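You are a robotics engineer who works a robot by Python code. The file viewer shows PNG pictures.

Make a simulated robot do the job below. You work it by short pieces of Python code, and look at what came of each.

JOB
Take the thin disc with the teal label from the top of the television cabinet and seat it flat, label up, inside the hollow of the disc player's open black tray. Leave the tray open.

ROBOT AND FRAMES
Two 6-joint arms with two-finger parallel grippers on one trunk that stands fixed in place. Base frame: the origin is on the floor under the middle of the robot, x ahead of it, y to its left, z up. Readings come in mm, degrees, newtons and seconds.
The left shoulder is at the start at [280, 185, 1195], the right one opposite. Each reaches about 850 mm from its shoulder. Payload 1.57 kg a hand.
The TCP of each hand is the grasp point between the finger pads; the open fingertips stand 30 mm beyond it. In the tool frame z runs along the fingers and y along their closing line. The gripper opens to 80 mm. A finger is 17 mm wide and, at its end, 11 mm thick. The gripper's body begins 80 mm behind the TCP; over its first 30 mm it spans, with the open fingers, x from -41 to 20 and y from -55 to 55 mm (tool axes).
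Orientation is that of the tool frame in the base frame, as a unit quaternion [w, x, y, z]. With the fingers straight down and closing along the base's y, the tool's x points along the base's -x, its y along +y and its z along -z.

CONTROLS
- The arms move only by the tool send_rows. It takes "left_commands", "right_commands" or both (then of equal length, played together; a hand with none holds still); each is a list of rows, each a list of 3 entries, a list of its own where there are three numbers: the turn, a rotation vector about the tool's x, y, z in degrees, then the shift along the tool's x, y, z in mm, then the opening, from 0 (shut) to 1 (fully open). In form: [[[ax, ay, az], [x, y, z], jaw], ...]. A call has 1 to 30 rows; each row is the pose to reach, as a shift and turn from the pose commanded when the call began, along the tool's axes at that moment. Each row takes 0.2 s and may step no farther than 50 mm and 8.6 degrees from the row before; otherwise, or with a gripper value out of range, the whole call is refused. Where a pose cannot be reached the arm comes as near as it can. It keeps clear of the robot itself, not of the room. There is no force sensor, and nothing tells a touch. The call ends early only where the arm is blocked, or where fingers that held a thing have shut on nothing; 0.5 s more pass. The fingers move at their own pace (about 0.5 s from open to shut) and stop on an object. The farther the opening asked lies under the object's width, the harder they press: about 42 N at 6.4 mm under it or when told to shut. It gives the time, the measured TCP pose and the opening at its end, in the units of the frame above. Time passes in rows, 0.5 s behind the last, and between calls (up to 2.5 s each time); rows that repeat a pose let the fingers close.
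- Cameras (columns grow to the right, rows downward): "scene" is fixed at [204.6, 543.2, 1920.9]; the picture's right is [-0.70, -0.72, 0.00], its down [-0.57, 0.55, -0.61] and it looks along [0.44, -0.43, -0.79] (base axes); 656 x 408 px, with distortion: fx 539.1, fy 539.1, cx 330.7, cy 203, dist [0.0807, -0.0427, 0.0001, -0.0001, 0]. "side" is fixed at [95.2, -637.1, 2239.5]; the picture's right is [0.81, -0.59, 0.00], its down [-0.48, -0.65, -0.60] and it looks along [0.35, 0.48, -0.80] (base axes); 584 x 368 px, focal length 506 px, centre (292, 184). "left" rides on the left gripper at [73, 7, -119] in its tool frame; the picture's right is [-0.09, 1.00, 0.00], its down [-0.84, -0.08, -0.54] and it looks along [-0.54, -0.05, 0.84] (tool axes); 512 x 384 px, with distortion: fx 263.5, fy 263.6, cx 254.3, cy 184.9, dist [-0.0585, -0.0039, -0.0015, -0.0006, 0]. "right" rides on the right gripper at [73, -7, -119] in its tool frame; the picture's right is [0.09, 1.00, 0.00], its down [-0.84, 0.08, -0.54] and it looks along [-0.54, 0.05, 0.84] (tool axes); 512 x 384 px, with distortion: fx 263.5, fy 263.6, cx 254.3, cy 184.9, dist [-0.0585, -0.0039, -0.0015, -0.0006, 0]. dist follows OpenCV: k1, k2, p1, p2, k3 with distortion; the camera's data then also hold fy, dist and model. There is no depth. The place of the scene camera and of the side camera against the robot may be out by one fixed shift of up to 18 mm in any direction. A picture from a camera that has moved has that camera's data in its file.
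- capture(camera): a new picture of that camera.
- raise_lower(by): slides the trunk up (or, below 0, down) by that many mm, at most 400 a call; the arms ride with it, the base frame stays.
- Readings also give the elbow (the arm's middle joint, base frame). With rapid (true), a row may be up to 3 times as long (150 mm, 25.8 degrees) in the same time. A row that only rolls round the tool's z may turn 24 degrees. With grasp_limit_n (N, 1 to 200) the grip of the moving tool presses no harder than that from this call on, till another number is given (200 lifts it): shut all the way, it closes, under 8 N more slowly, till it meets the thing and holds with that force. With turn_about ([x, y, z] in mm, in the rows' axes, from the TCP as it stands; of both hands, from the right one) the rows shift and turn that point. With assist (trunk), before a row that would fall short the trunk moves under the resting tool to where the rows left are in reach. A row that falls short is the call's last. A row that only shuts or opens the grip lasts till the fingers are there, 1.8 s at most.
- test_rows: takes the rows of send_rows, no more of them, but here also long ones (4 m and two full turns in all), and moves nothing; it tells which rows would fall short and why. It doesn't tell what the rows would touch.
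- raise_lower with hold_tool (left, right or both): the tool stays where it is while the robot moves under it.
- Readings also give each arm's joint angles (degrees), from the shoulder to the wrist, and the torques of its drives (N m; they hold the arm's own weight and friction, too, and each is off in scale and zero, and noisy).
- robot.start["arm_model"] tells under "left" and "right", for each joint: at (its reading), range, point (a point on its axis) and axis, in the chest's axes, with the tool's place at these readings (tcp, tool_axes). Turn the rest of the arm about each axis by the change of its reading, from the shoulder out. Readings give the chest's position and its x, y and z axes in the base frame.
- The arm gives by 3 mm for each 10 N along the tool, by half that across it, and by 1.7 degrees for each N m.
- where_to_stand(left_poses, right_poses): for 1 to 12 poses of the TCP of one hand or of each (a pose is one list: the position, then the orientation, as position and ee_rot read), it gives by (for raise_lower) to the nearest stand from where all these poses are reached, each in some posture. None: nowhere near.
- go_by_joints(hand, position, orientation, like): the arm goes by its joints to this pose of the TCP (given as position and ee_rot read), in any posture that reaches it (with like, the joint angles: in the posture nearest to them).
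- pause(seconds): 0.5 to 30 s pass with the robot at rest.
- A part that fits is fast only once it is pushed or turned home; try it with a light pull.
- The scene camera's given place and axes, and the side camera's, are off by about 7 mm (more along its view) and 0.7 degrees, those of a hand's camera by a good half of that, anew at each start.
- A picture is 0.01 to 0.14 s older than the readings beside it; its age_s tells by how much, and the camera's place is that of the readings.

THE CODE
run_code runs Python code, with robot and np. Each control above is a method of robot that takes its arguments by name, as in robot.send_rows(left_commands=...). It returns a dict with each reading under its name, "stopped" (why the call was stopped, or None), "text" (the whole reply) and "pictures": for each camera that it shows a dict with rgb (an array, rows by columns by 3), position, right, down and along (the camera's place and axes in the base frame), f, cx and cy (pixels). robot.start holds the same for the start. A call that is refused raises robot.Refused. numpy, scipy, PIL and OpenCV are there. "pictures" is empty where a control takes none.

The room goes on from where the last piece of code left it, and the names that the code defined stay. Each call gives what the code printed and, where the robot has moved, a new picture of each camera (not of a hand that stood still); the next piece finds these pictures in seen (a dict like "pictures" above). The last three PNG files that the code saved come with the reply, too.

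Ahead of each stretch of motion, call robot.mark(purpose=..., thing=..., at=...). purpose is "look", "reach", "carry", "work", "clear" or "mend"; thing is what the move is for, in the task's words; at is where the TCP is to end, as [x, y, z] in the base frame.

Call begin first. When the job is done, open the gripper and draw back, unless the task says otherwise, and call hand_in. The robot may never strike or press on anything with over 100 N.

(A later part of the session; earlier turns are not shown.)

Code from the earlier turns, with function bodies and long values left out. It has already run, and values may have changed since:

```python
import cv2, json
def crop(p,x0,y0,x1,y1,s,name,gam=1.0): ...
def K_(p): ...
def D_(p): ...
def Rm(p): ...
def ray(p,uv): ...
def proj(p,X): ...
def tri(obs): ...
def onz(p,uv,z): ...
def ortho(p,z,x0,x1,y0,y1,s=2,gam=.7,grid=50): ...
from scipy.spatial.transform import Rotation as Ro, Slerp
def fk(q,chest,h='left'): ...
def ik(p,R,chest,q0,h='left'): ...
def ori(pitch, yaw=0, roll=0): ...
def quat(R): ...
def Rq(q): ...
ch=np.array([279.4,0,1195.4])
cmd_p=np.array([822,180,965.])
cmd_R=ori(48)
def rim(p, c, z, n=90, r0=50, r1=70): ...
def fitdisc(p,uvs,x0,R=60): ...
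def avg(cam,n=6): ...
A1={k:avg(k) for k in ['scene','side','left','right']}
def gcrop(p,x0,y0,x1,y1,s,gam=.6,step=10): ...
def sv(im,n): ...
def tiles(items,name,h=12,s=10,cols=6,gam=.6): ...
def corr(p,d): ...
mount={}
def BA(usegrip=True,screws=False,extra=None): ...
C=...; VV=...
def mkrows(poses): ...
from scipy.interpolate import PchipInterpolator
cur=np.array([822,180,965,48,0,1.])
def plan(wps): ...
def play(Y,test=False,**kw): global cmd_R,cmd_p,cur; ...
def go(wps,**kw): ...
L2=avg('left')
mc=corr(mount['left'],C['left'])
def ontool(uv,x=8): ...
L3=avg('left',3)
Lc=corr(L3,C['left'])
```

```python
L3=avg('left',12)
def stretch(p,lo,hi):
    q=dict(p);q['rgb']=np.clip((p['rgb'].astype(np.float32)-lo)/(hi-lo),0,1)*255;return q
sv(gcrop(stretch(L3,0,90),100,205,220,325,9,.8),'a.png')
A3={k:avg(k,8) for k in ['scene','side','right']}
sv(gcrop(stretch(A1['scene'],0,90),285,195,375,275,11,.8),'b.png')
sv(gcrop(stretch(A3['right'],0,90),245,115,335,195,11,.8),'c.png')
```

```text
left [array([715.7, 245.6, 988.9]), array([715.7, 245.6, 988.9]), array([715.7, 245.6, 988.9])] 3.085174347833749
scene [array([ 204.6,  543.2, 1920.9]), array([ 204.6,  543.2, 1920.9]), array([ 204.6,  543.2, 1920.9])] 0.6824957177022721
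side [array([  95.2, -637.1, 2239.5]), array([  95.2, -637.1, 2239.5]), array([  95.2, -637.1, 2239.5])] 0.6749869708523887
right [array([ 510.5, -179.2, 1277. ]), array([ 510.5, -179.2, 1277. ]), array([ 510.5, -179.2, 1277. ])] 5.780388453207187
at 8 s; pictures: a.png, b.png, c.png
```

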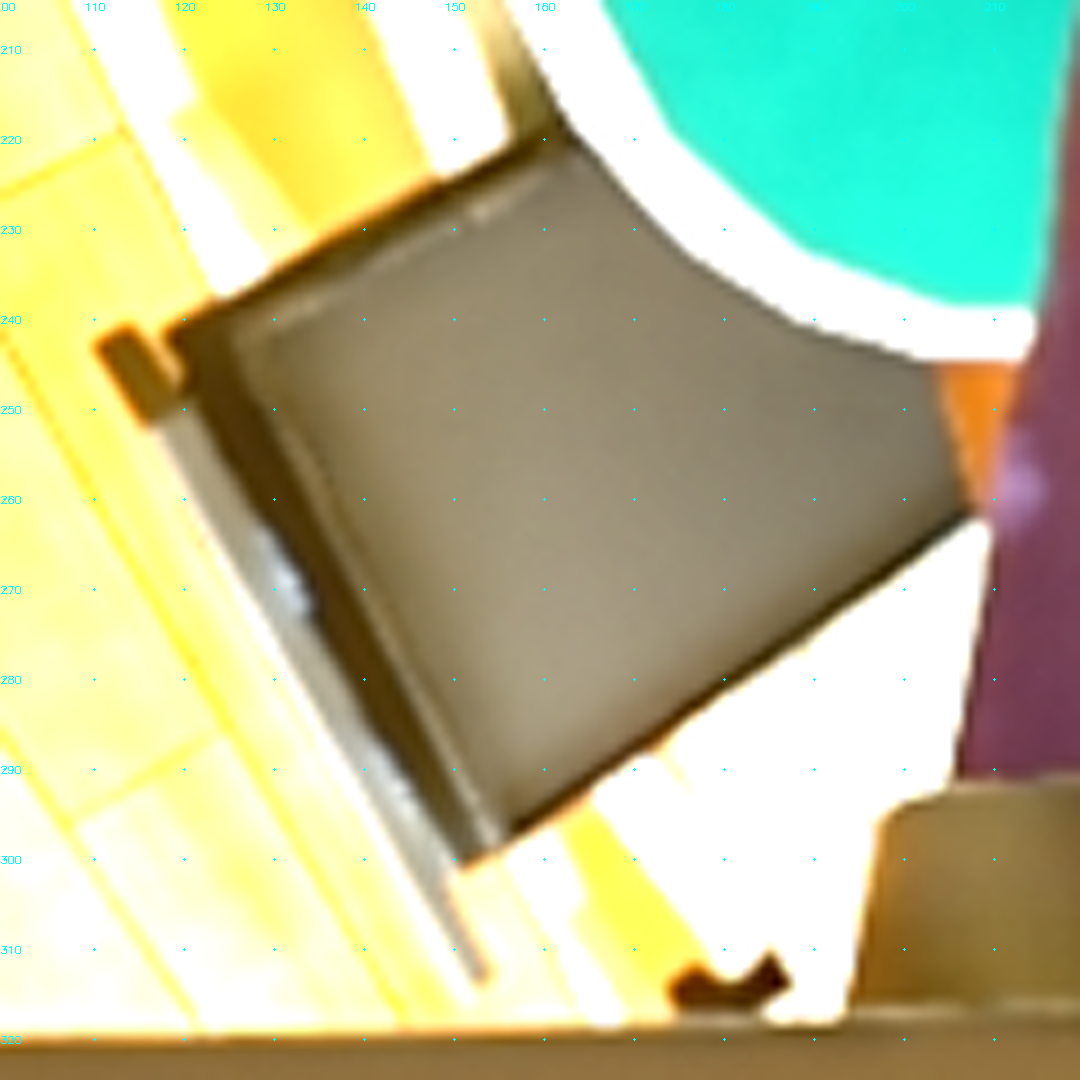

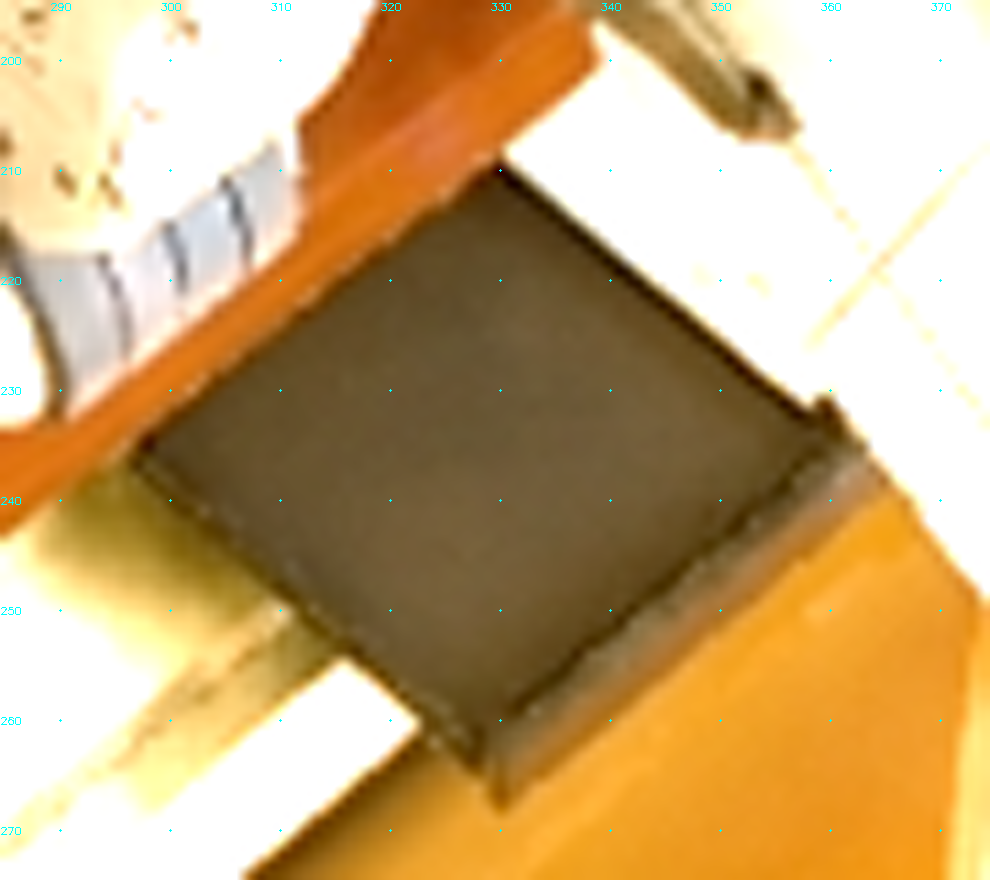

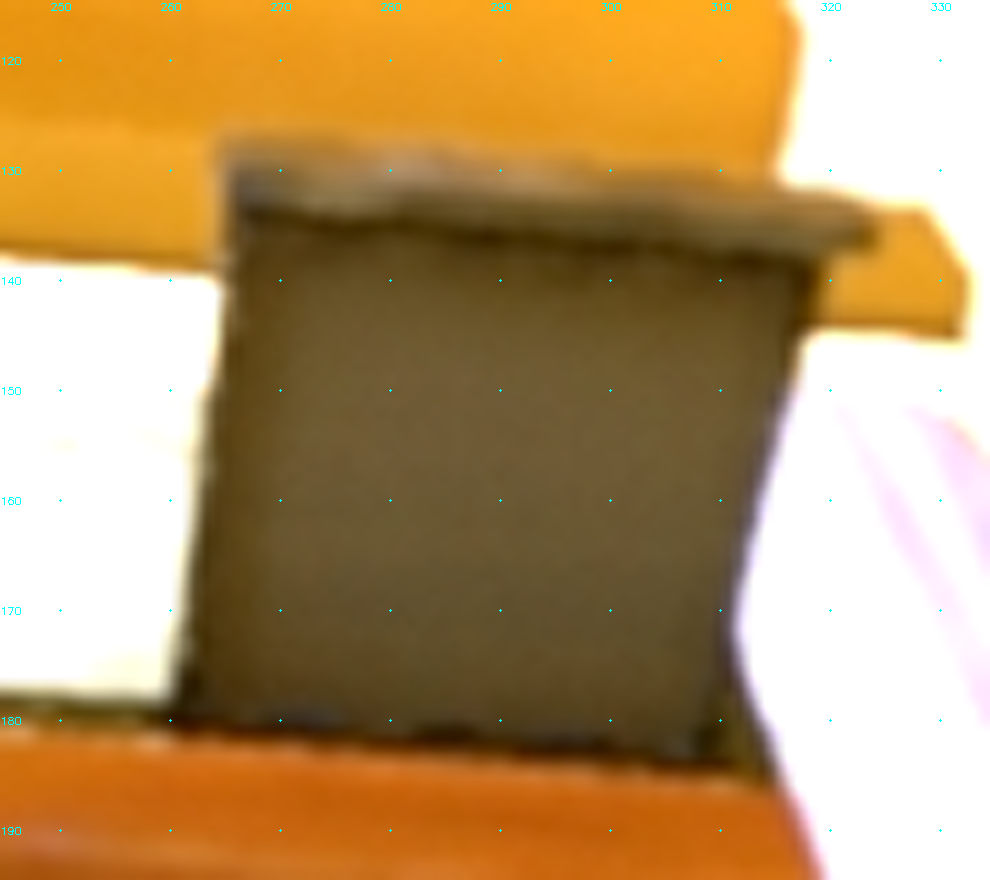

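```python
def pt_(y,loc): return y[:3]+ori(y[3],y[4])@np.array(loc,float)
Y=plan([([789,172,910,47,0,0],3),([748,172,920,32,0,.25],4),([716,172,903,20,0,.4],3),([714,172,882,11,0,.4],3)])
for y in Y: print(y.round(1),pt_(y,[0,-11-40*y[5],30]).round(),pt_(y,[0,-40*y[5],30]).round(),ik(y[:3],ori(y[3],y[4]),ch,[0,60,0,110,0,-50,-90])[0])
t=play(Y,test=True)
```

```text
[789.  172.  895.9  47.9   0.    0. ] [801. 172. 866.] [809. 172. 874.] [ -2.1  56.2   0.  117.7   2.4 -36.1 -90.4]
[789.  172.  903.7  47.5   0.    0. ] [801. 172. 874.] [809. 172. 882.] [ -2.1  55.    0.  118.5   2.4 -35.9 -90.4]
[789. 172. 910.  47.   0.   0.] [801. 172. 881.] [809. 172. 888.] [ -2.1  54.    0.  119.2   2.4 -36.2 -90.4]
[784.6 172.  913.6  45.1   0.    0. ] [797. 172. 884.] [805. 172. 892.] [ -2.1  54.    0.  121.2   2.3 -40.1 -90.3]
[7.737e+02 1.720e+02 9.168e+02 4.110e+01 0.000e+00 1.000e-01] [787. 172. 886.] [794. 172. 894.] [ -2.3  54.8   0.  125.1   2.3 -48.7 -90. ]
[7.603e+02 1.720e+02 9.191e+02 3.640e+01 0.000e+00 2.000e-01] [774. 172. 887.] [780. 172. 896.] [ -2.5  56.7   0.  129.1   2.3 -59.4 -89.7]
[7.48e+02 1.72e+02 9.20e+02 3.20e+01 0.00e+00 2.00e-01] [762. 172. 886.] [768. 172. 896.] [ -2.7  59.5   0.  131.9   2.4 -69.4 -89.4]
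[7.353e+02 1.720e+02 9.170e+02 2.790e+01 0.000e+00 3.000e-01] [751. 172. 882.] [756. 172. 892.] [ -2.9  63.3   0.  133.8   2.6 -79.2 -89.1]
[7.225e+02 1.720e+02 9.102e+02 2.380e+01 0.000e+00 4.000e-01] [740. 172. 874.] [744. 172. 884.] [ -3.1  68.5   0.  134.5   2.9 -89.2 -88.8]
[7.16e+02 1.72e+02 9.03e+02 2.00e+01 0.00e+00 4.00e-01] [735. 172. 867.] [739. 172. 878.] [ -3.3  73.3   0.  133.5   3.1 -96.7 -88.5]
[7.149e+02 1.720e+02 8.948e+02 1.610e+01 0.000e+00 4.000e-01] [736. 172. 860.] [739. 172. 871.] [  -3.4   77.9    0.   130.9    3.3 -102.5  -88.3]
[7.142e+02 1.720e+02 8.861e+02 1.260e+01 0.000e+00 4.000e-01] [738. 172. 853.] [740. 172. 864.] [  -3.4   82.1    0.   127.8    3.5 -107.3  -88.2]
[7.14e+02 1.72e+02 8.82e+02 1.10e+01 0.00e+00 4.00e-01] [738. 172. 850.] [740. 172. 861.] [  -3.5   84.     0.   126.3    3.6 -109.2  -88.1]
every row is in reach
at 8 s; pictures: scene, side
```

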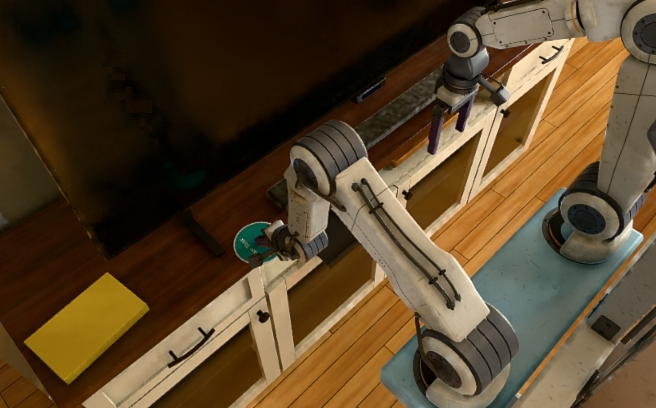

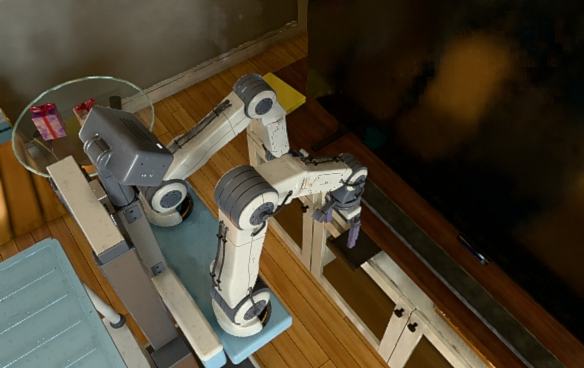

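```python
np.set_printoptions(suppress=True)
robot.mark(purpose='reach',thing='disc with the teal label',at=[742,172,876])
r4=go([([789,172,910,47,0,0],3),([748,172,922,32,0,.22],4),([716,172,903,20,0,.4],3),([714,172,881,11,0,.4],3),([742,172,876,4,0,.4],4)])
L4=avg('left',6);Lc=corr(L4,C['left']);print(Lc['position'])
im=gcrop(L4,170,40,340,260,5,.6)
for X in [(751,172,868),(811,232,868),(871,172,868),(811,112,868),(785,240,867)]:
    u=proj(Lc,X)[0];cv2.circle(im,(int((u[0]-169.5)*5),int((u[1]-39.5)*5)),3,(255,0,0),-1)
sv(im,'a.png')
```

```text
cmd [742.  172.  876.    4.    0.    0.4] stopped None
left_position [742.4, 172.8, 876.7]
left_gripper_width 32.1
left_joint angles [-3.2, 88.0, 0.0, 117.1, 3.5, -111.0, -88.5]
left_joint torques [-0.11, -12.95, 0.3, 0.17, 0.02, -1.17, 0.0]
chest position [279.4, -0.1, 1195.4]
rot err [-0.17  0.07  0.18]
left [array([623.7, 246.5, 890.5]), array([623.7, 246.5, 890.5]), array([623.7, 246.5, 890.5])] 2.4918965455361834
[630.9009689  246.46296962 890.38592942]
at 12 s; pictures: scene, left, side, a.png
```

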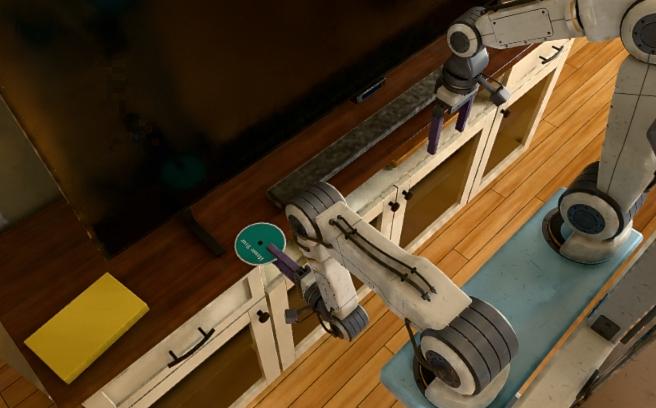

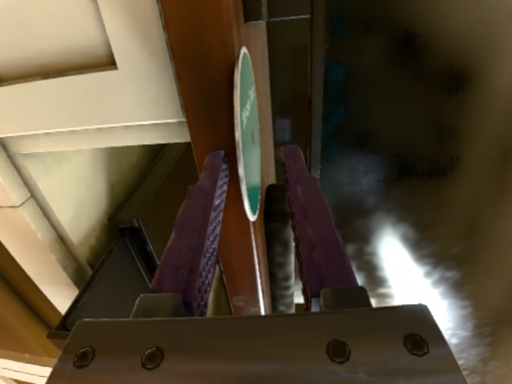

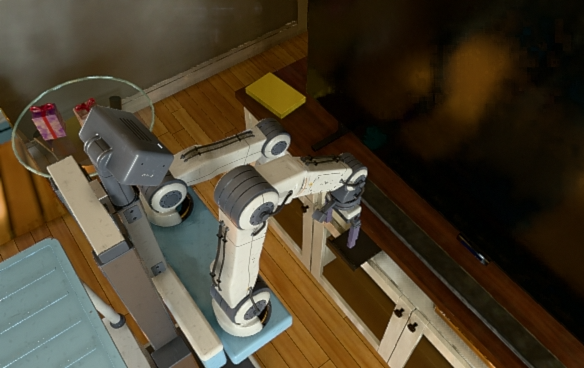

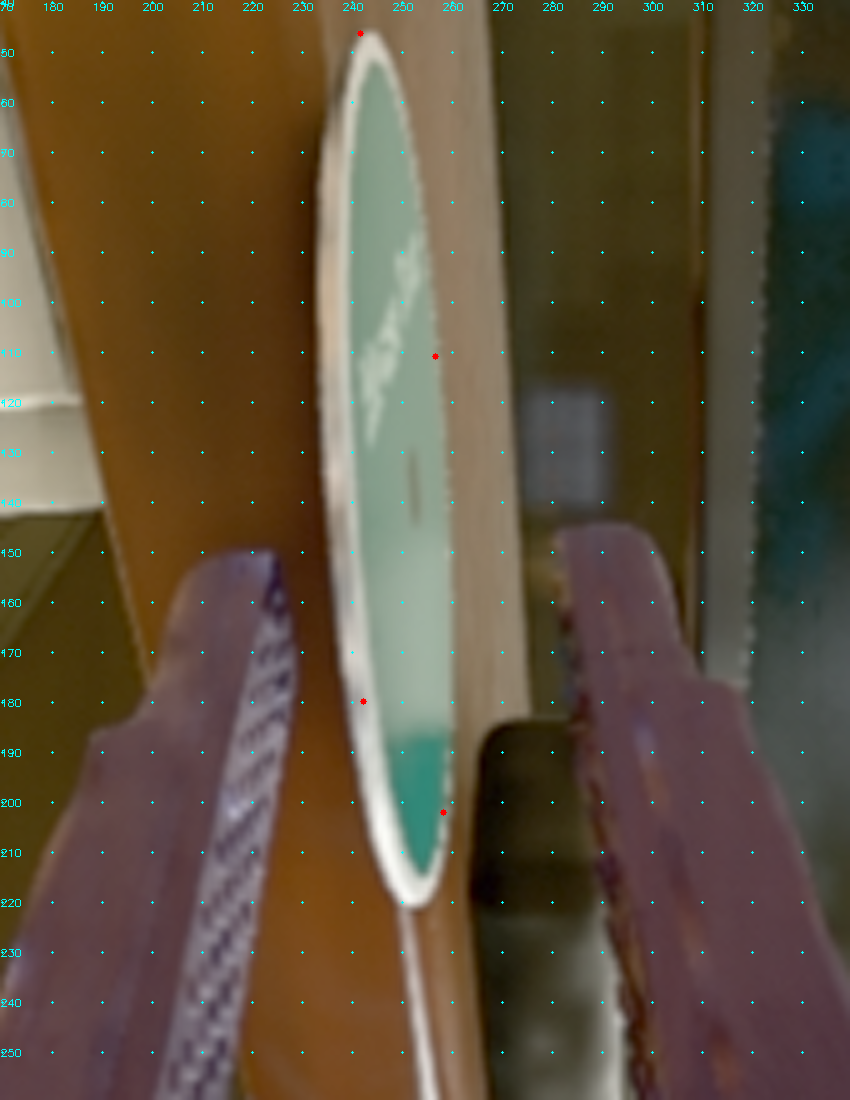

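```python
r5=play(np.array([[742,172,876,4,0,.2],[742,172,876,4,0,0]]),grasp_limit_n=25)
L5=avg('left',6)
sv(gcrop(L5,170,40,340,260,5,.6),'a.png')
sv(gcrop(stretch(L4,0,130),35,140,215,360,5,.7),'b.png')
```

```text
cmd [742. 172. 876.   4.   0.   0.] stopped None
left_position [742.8, 170.7, 876.9]
left_gripper_width 1.1
left_joint angles [-3.2, 88.1, 0.0, 116.9, 3.5, -111.2, -88.6]
left_joint torques [0.12, -12.43, 0.21, 0.21, -0.02, -0.8, 0.01]
chest position [279.4, -0.1, 1195.4]
rot err [ 0.12 -0.22  0.11]
left [array([622.8, 246.6, 891.7]), array([622.8, 246.6, 891.7]), array([622.8, 246.6, 891.7])] 3.6311866770694223
at 13 s; pictures: scene, left, side, a.png, b.png
```

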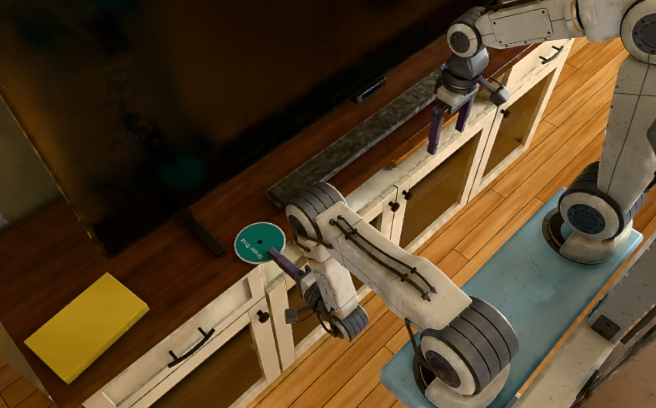

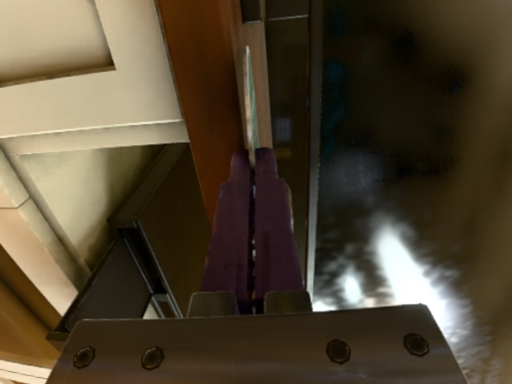

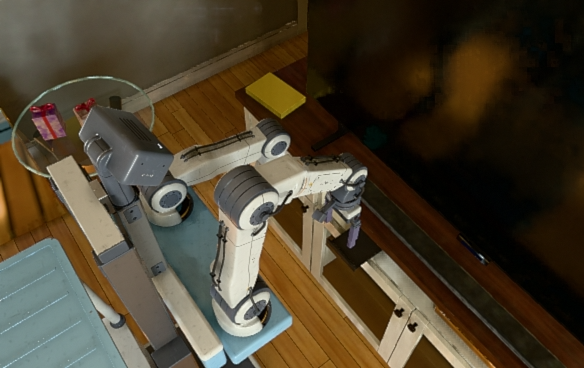

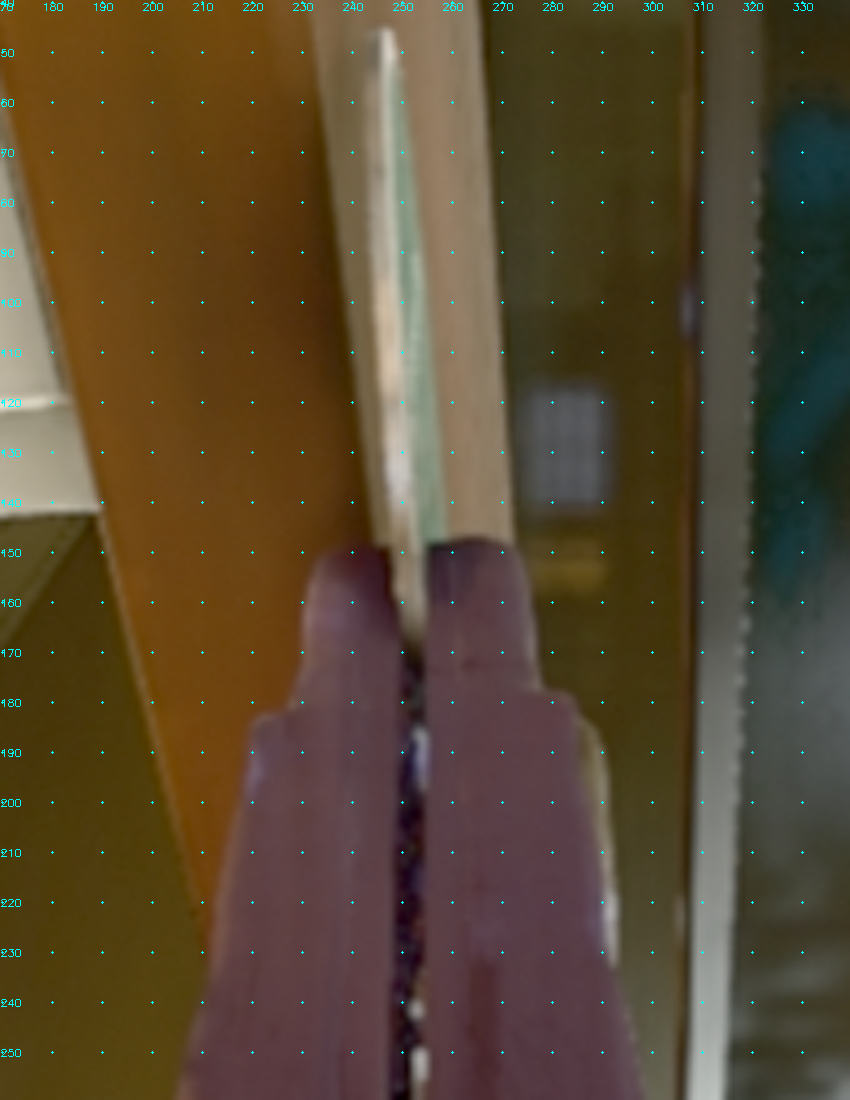

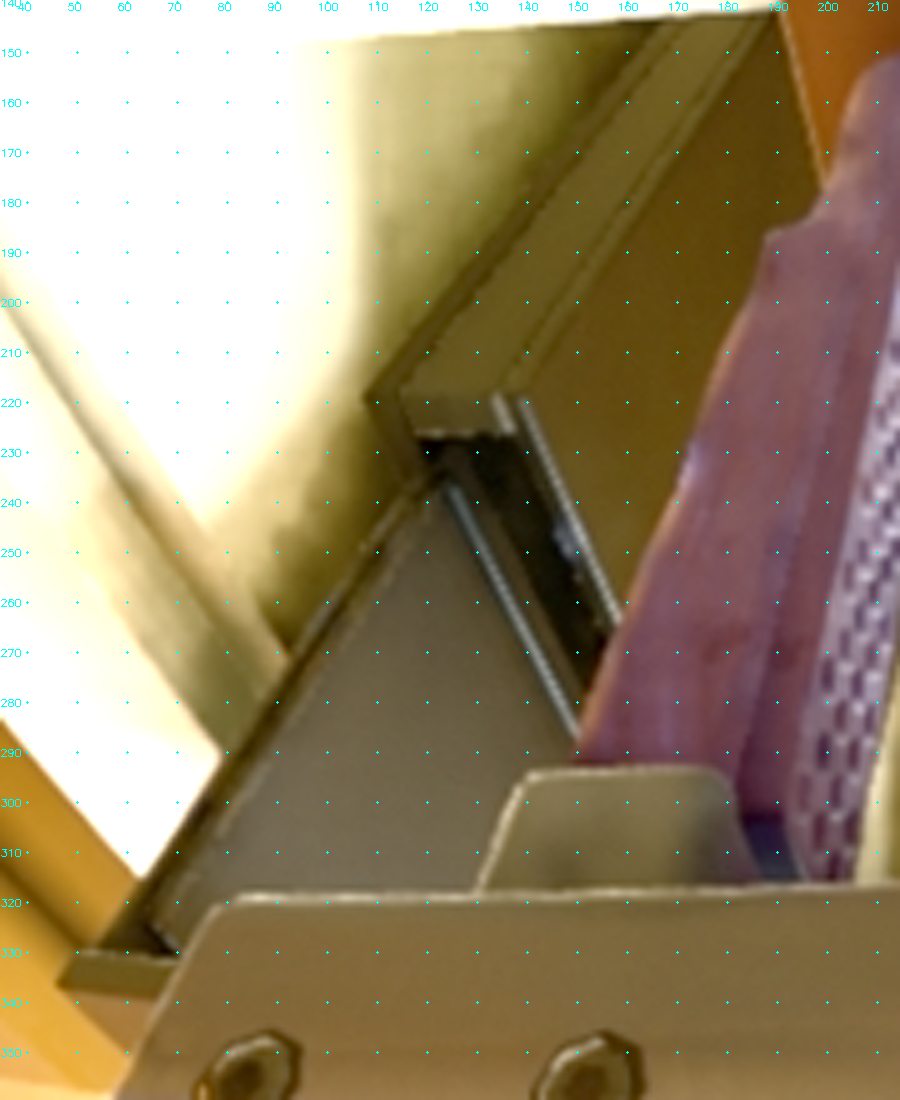

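```python
c2,c3,c4,c5=[corr(a,C['left']) for a in (L2,L3,L4,L5)]
R_=corr(A3['right'],C['right']);SC=VV['sc']
print('plate bot front left',tri([(c2,(60.3,269.5)),(c3,(110.3,243)),(c4,(46,336.5)),(SC,(330,268.5))]))
print('plate top front left',tri([(c2,(63.3,281)),(c3,(115.8,252.2)),(R_,(324.5,135.5))]))
print('plate top right',tri([(c3,(153,313.5)),(R_,(265,132)),(VV['L0'],(109,152.7))]))
print('body front right top',tri([(c3,(150.5,301.5)),(R_,(265.7,134.5))]))
ims=[ortho(stretch(p,0,130),665,720,940,-170,50,2.5,grid=20) for p in (c2,c3,c4,R_,SC,VV['L0'])]
sv(np.vstack([np.hstack(ims[:3]),np.hstack(ims[3:])]),'a.png')
def onx(p,uv,x):
    o,d=ray(p,uv);return (o+d*(x-o[0])/d[0]).round(1)
print('top underside',onx(c4,(190,141),785),'niche left',onx(c4,(100,147),815),onx(c4,(10,153),815))
s5=avg('scene',3);sv(ortho(corr(s5,C['scene']),873,700,900,80,260,4,grid=20),'b.png')
```

```text
plate bot front left (array([731.7,  18. , 662.7]), [array([0.7, 0.9]), array([-1.2, -1.2]), array([ 0.5, -0.1]), array([ 0.1, -0.2])])
plate top front left (array([731.4,  17.2, 685.6]), [array([1.1, 1. ]), array([-0.9, -0.9]), array([ 0.1, -0. ])])
plate top right (array([ 735.2, -125.8,  684.9]), [array([-0.3, -0.5]), array([ 0.2, -0.6]), array([-0.3,  0.6])])
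body front right top (array([ 745. , -121.4,  668.7]), [array([ 2.5, -0.5]), array([ 0.5, -1.5])])
top underside [785.  182.1 831.2] niche left [815.  169.6 742.3] [815.  170.5 650.1]
scene [array([ 204.6,  543.2, 1920.9]), array([ 204.6,  543.2, 1920.9]), array([ 204.6,  543.2, 1920.9])] 0.5316109448643278
at 13 s; pictures: a.png, b.png
```

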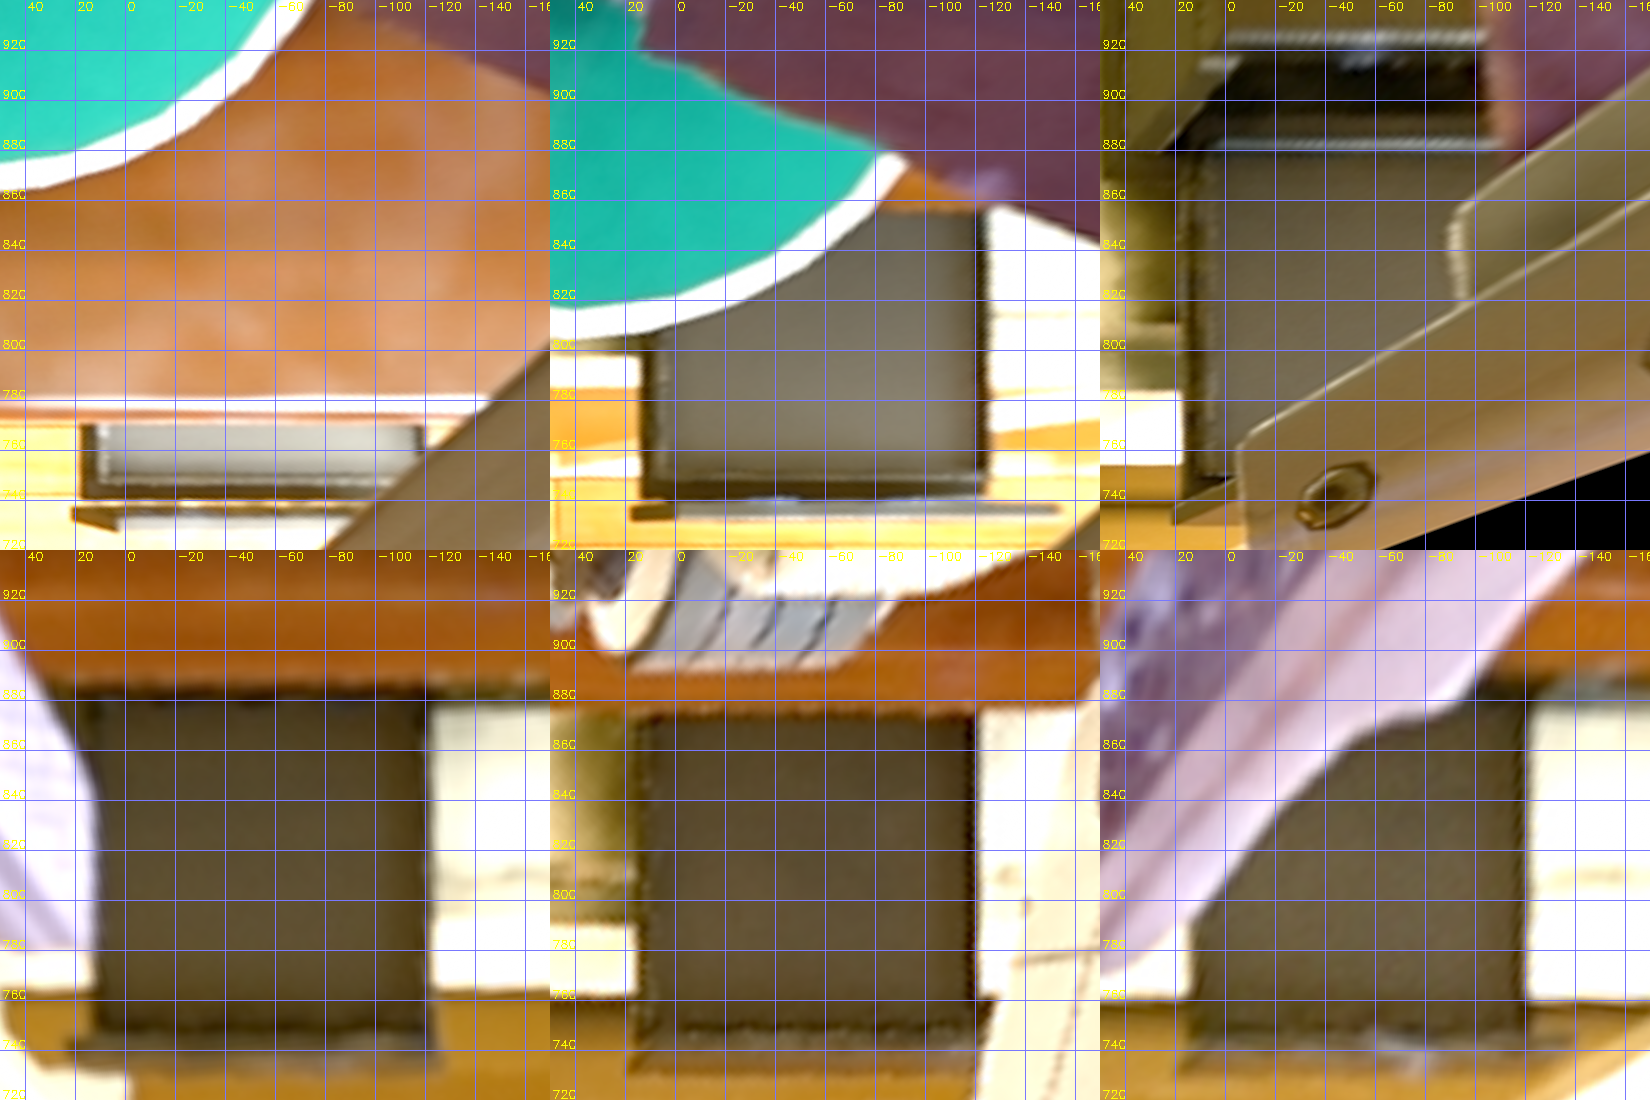

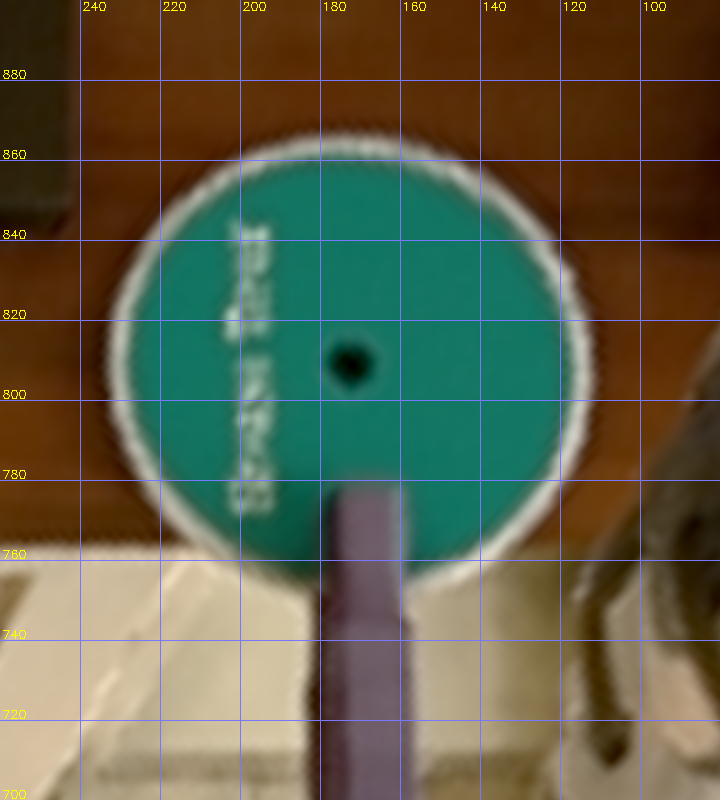

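```python
aa=np.linspace(0,2*np.pi,48,endpoint=False)
DISC=np.c_[60*np.cos(aa),0*aa,68.5+60*np.sin(aa)]
boxes={'top':([785,-900,830],[1250,660,866.5]),'bar':([835,-800,866],[930,80,930]),'plate':([730,-127,660],[739,19,687]),'player':([878,-400,640],[1150,35,700]),'tray':([743,-120,660],[882,15,673])}
def bd(X,b): return np.linalg.norm(np.maximum(0,np.maximum(np.array(b[0])-X,X-np.array(b[1]))),axis=1).min()
Y=plan([([738,170,902,8,-1,0],3),([700,130,915,14,-10,0],4),([652,65,880,22,-21,0],5),([658,35,785,23,-28,0],5),([735,-10,750,23,-30,0],5)])
for y in Y:
    X=y[:3]+DISC@ori(y[3],y[4]).T
    print(y[:5].round(),{k:round(bd(X,b)) for k,b in boxes.items()},ik(y[:3],ori(y[3],y[4]),ch,[0,60,0,110,0,-50,-90])[0])
t=play(Y,test=True)
```

```text
[741. 172. 882.   5.  -0.] {'top': 5, 'bar': 35, 'plate': 219, 'player': 197, 'tray': 224} [  -3.    86.7    0.   118.5    3.1 -110.4  -88.7]
[740. 171. 893.   6.  -0.] {'top': 12, 'bar': 35, 'plate': 227, 'player': 204, 'tray': 232} [  -2.9   83.7    0.   121.7    2.5 -109.1  -88.9]
[738. 170. 902.   8.  -1.] {'top': 18, 'bar': 34, 'plate': 233, 'player': 209, 'tray': 237} [  -2.7   81.1    0.   124.5    1.8 -107.6  -89.2]
[733. 165. 907.   9.  -2.] {'top': 19, 'bar': 30, 'plate': 232, 'player': 210, 'tray': 237} [  -2.7   79.5    0.   126.9    0.4 -107.   -89.8]
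[723. 155. 911.  11.  -5.] {'top': 20, 'bar': 23, 'plate': 227, 'player': 208, 'tray': 234} [  -3.1   78.3    0.   129.7   -1.6 -107.1  -90.8]
[711. 142. 914.  12.  -7.] {'top': 20, 'bar': 20, 'plate': 221, 'player': 205, 'tray': 228} [  -3.8   77.3    0.   132.5   -3.8 -107.3  -91.9]
[700. 130. 915.  14. -10.] {'top': 17, 'bar': 22, 'plate': 213, 'player': 202, 'tray': 222} [  -4.7   76.7    0.   134.7   -5.4 -107.3  -92.9]
[689. 117. 913.  16. -12.] {'top': 12, 'bar': 28, 'plate': 203, 'player': 198, 'tray': 213} [  -6.2   76.4    0.   136.5   -6.1 -107.   -93.5]
[676. 103. 908.  18. -15.] {'top': 2, 'bar': 39, 'plate': 190, 'player': 191, 'tray': 200} [  -8.3   76.8    0.   137.9   -6.3 -106.7  -93.7]
[664.  88. 900.  20. -17.] {'top': 2, 'bar': 53, 'plate': 174, 'player': 185, 'tray': 186} [ -10.8   77.5    0.   138.5   -6.1 -106.2  -93.8]
[655.  75. 890.  21. -19.] {'top': 13, 'bar': 66, 'plate': 159, 'player': 180, 'tray': 171} [ -13.    78.6    0.   138.3   -5.9 -105.5  -93.8]
[652.  65. 880.  22. -21.] {'top': 17, 'bar': 75, 'plate': 147, 'player': 173, 'tray': 159} [ -14.2   79.8    0.   137.    -6.5 -104.6  -94.2]
[652.  58. 865.  22. -23.] {'top': 21, 'bar': 83, 'plate': 131, 'player': 162, 'tray': 143} [ -14.5   81.9    0.   134.3   -7.8 -103.5  -95. ]
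[653.  52. 844.  23. -24.] {'top': 36, 'bar': 96, 'plate': 109, 'player': 147, 'tray': 122} [ -14.3   85.     0.   130.4   -9.5 -102.3  -95.9]
[654.  47. 821.  23. -26.] {'top': 54, 'bar': 113, 'plate': 86, 'player': 133, 'tray': 98} [ -14.2   88.5    0.   125.9  -11.  -100.9  -96.7]
[656.  41. 800.  23. -27.] {'top': 71, 'bar': 129, 'plate': 65, 'player': 121, 'tray': 77} [-14.3  91.5   0.  121.5 -12.  -99.4 -97. ]
[658.  35. 785.  23. -28.] {'top': 83, 'bar': 140, 'plate': 50, 'player': 114, 'tray': 62} [-15.1  93.6   0.  118.1 -12.  -98.  -96.8]
[667.  26. 775.  23. -29.] {'top': 88, 'bar': 143, 'plate': 42, 'player': 103, 'tray': 52} [-16.2  94.4   0.  114.6 -11.4 -95.4 -96. ]
[687.  14. 765.  23. -29.] {'top': 89, 'bar': 143, 'plate': 38, 'player': 82, 'tray': 42} [-17.2  94.7   0.  109.6 -11.  -90.8 -94.9]
[709.   2. 757.  23. -30.] {'top': 89, 'bar': 141, 'plate': 38, 'player': 59, 'tray': 34} [-17.8  94.9   0.  104.3 -10.8 -85.8 -93.8]
[727.  -6. 752.  23. -30.] {'top': 89, 'bar': 139, 'plate': 40, 'player': 40, 'tray': 29} [-18.2  95.2   0.   99.9 -10.9 -81.8 -93. ]
[735. -10. 750.  23. -30.] {'top': 89, 'bar': 138, 'plate': 42, 'player': 32, 'tray': 27} [-18.3  95.3   0.   98.  -10.9 -80.1 -92.7]
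every row is in reach
at 13 s; pictures: scene, side
```

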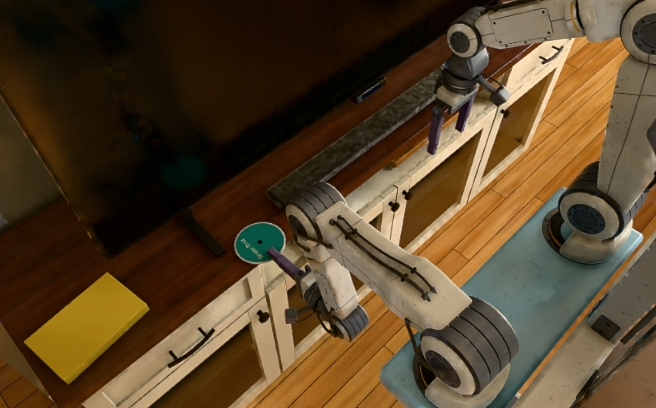

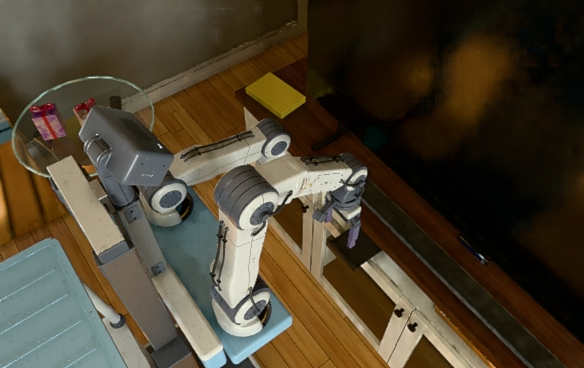

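```python
Y=plan([([738,170,905,8,-1,0],3),([695,130,927,14,-10,0],4),([650,70,903,21,-21,0],4),([656,35,790,23,-28,0],5),([735,-10,750,23,-30,0],5)])
m=[min(bd(y[:3]+DISC@ori(y[3],y[4]).T,b) for b in boxes.values()) for y in Y];print(np.round(m))
t=play(Y,test=True)
if min(m[1:])>12 and 'every row' in t['text']:
    robot.mark(purpose='carry',thing='disc with the teal label',at=[757,-21,722])
    r6=play(Y)
    L6=avg('left',10);c6=corr(L6,C['left'])
    sv(gcrop(stretch(L6,0,130),110,40,330,290,5,.7),'a.png')
    sv(ortho(stretch(c6,0,130),670,720,920,-150,50,5,grid=20),'b.png')
```

```text
[ 5. 14. 21. 25. 25. 23. 26. 23. 13. 13. 19. 20. 24. 44. 65. 55. 45. 40.
 35. 29. 27.]
every row is in reach
cmd [735. -10. 750.  23. -30.   0.] stopped None
left_position [735.5, -9.5, 750.6]
left_gripper_width 1.0
left_joint angles [-18.5, 95.3, 0.0, 98.3, -10.6, -80.4, -92.9]
left_joint torques [-0.26, -14.11, 0.26, -1.03, -0.02, -1.02, 0.07]
chest position [279.4, -0.1, 1195.4]
rot err [ 0.04 -0.09  0.07]
left [array([678.5, 107.6, 803.2]), array([678.5, 107.6, 803.2]), array([678.5, 107.6, 803.2])] 3.0332649595969245
at 18 s; pictures: scene, left, side, a.png, b.png
```

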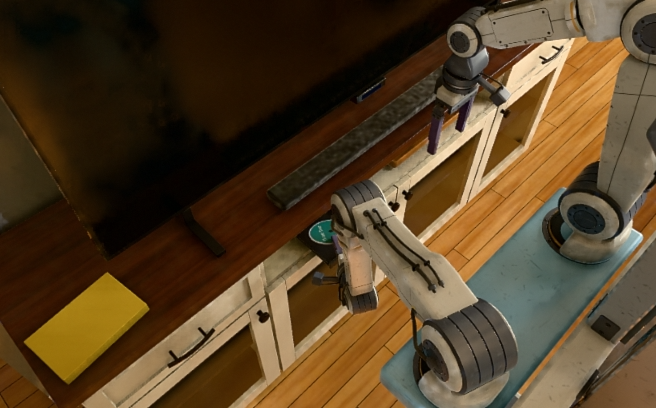

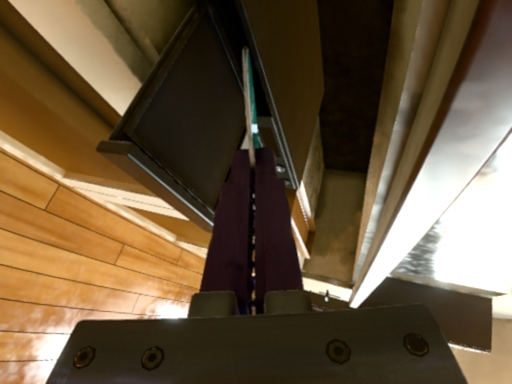

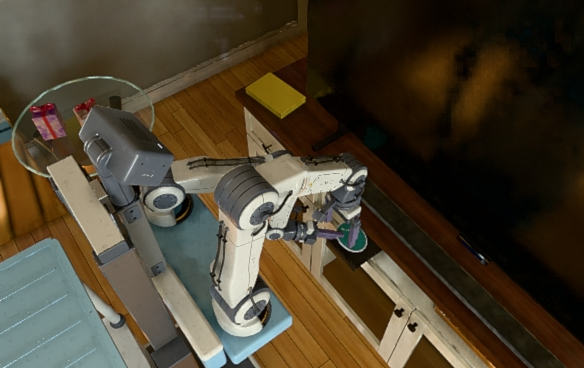

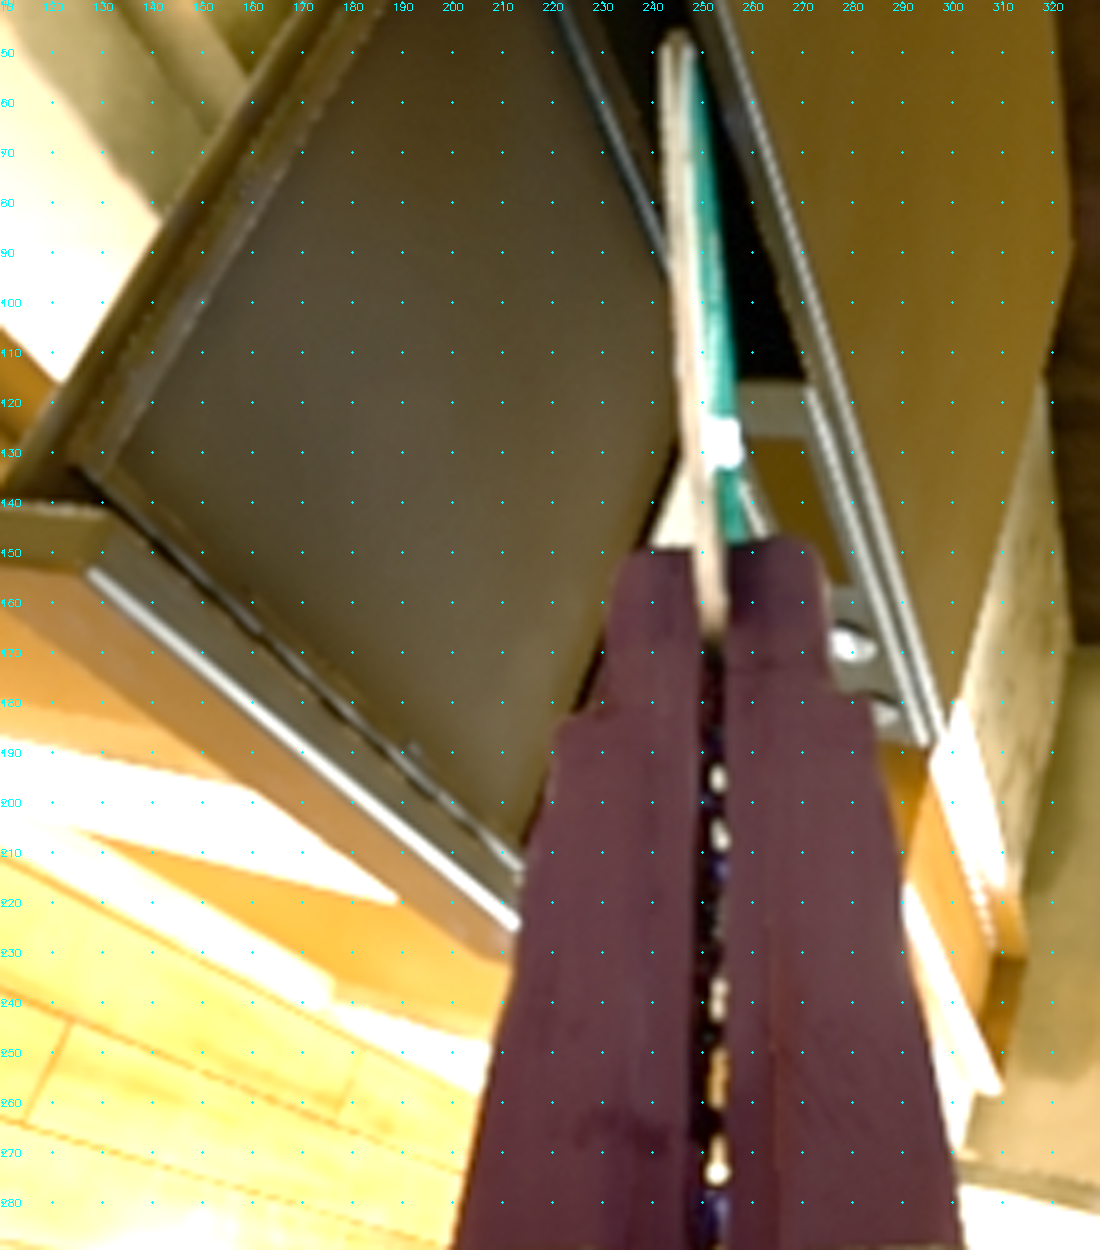

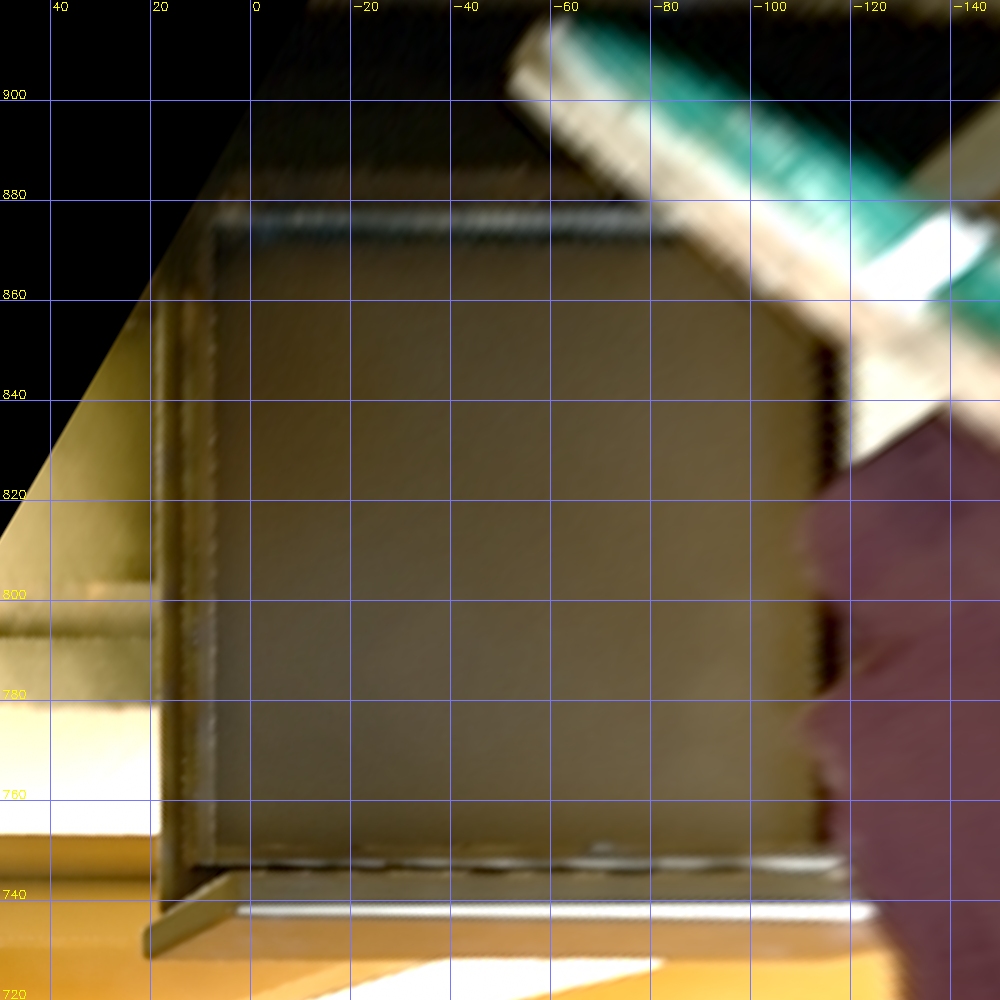

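```python
L6=avg('left',24);c6=corr(L6,C['left'])
sv(gcrop(stretch(L6,0,130),88,100,168,170,14,.7,5),'a.png')
sv(gcrop(stretch(L6,0,70),165,0,255,75,13,.7,5),'b.png')
R6=avg('right',8)
sv(gcrop(R6,245,115,335,195,11,.6),'c.png')
```

```text
left [array([678.5, 107.6, 803.2]), array([678.5, 107.6, 803.2]), array([678.5, 107.6, 803.2])] 3.0011938672474785
right [array([ 510.8, -179.2, 1276.9]), array([ 510.8, -179.2, 1276.9]), array([ 510.8, -179.2, 1276.9])] 4.204646444697861
at 18 s; pictures: a.png, b.png, c.png
```

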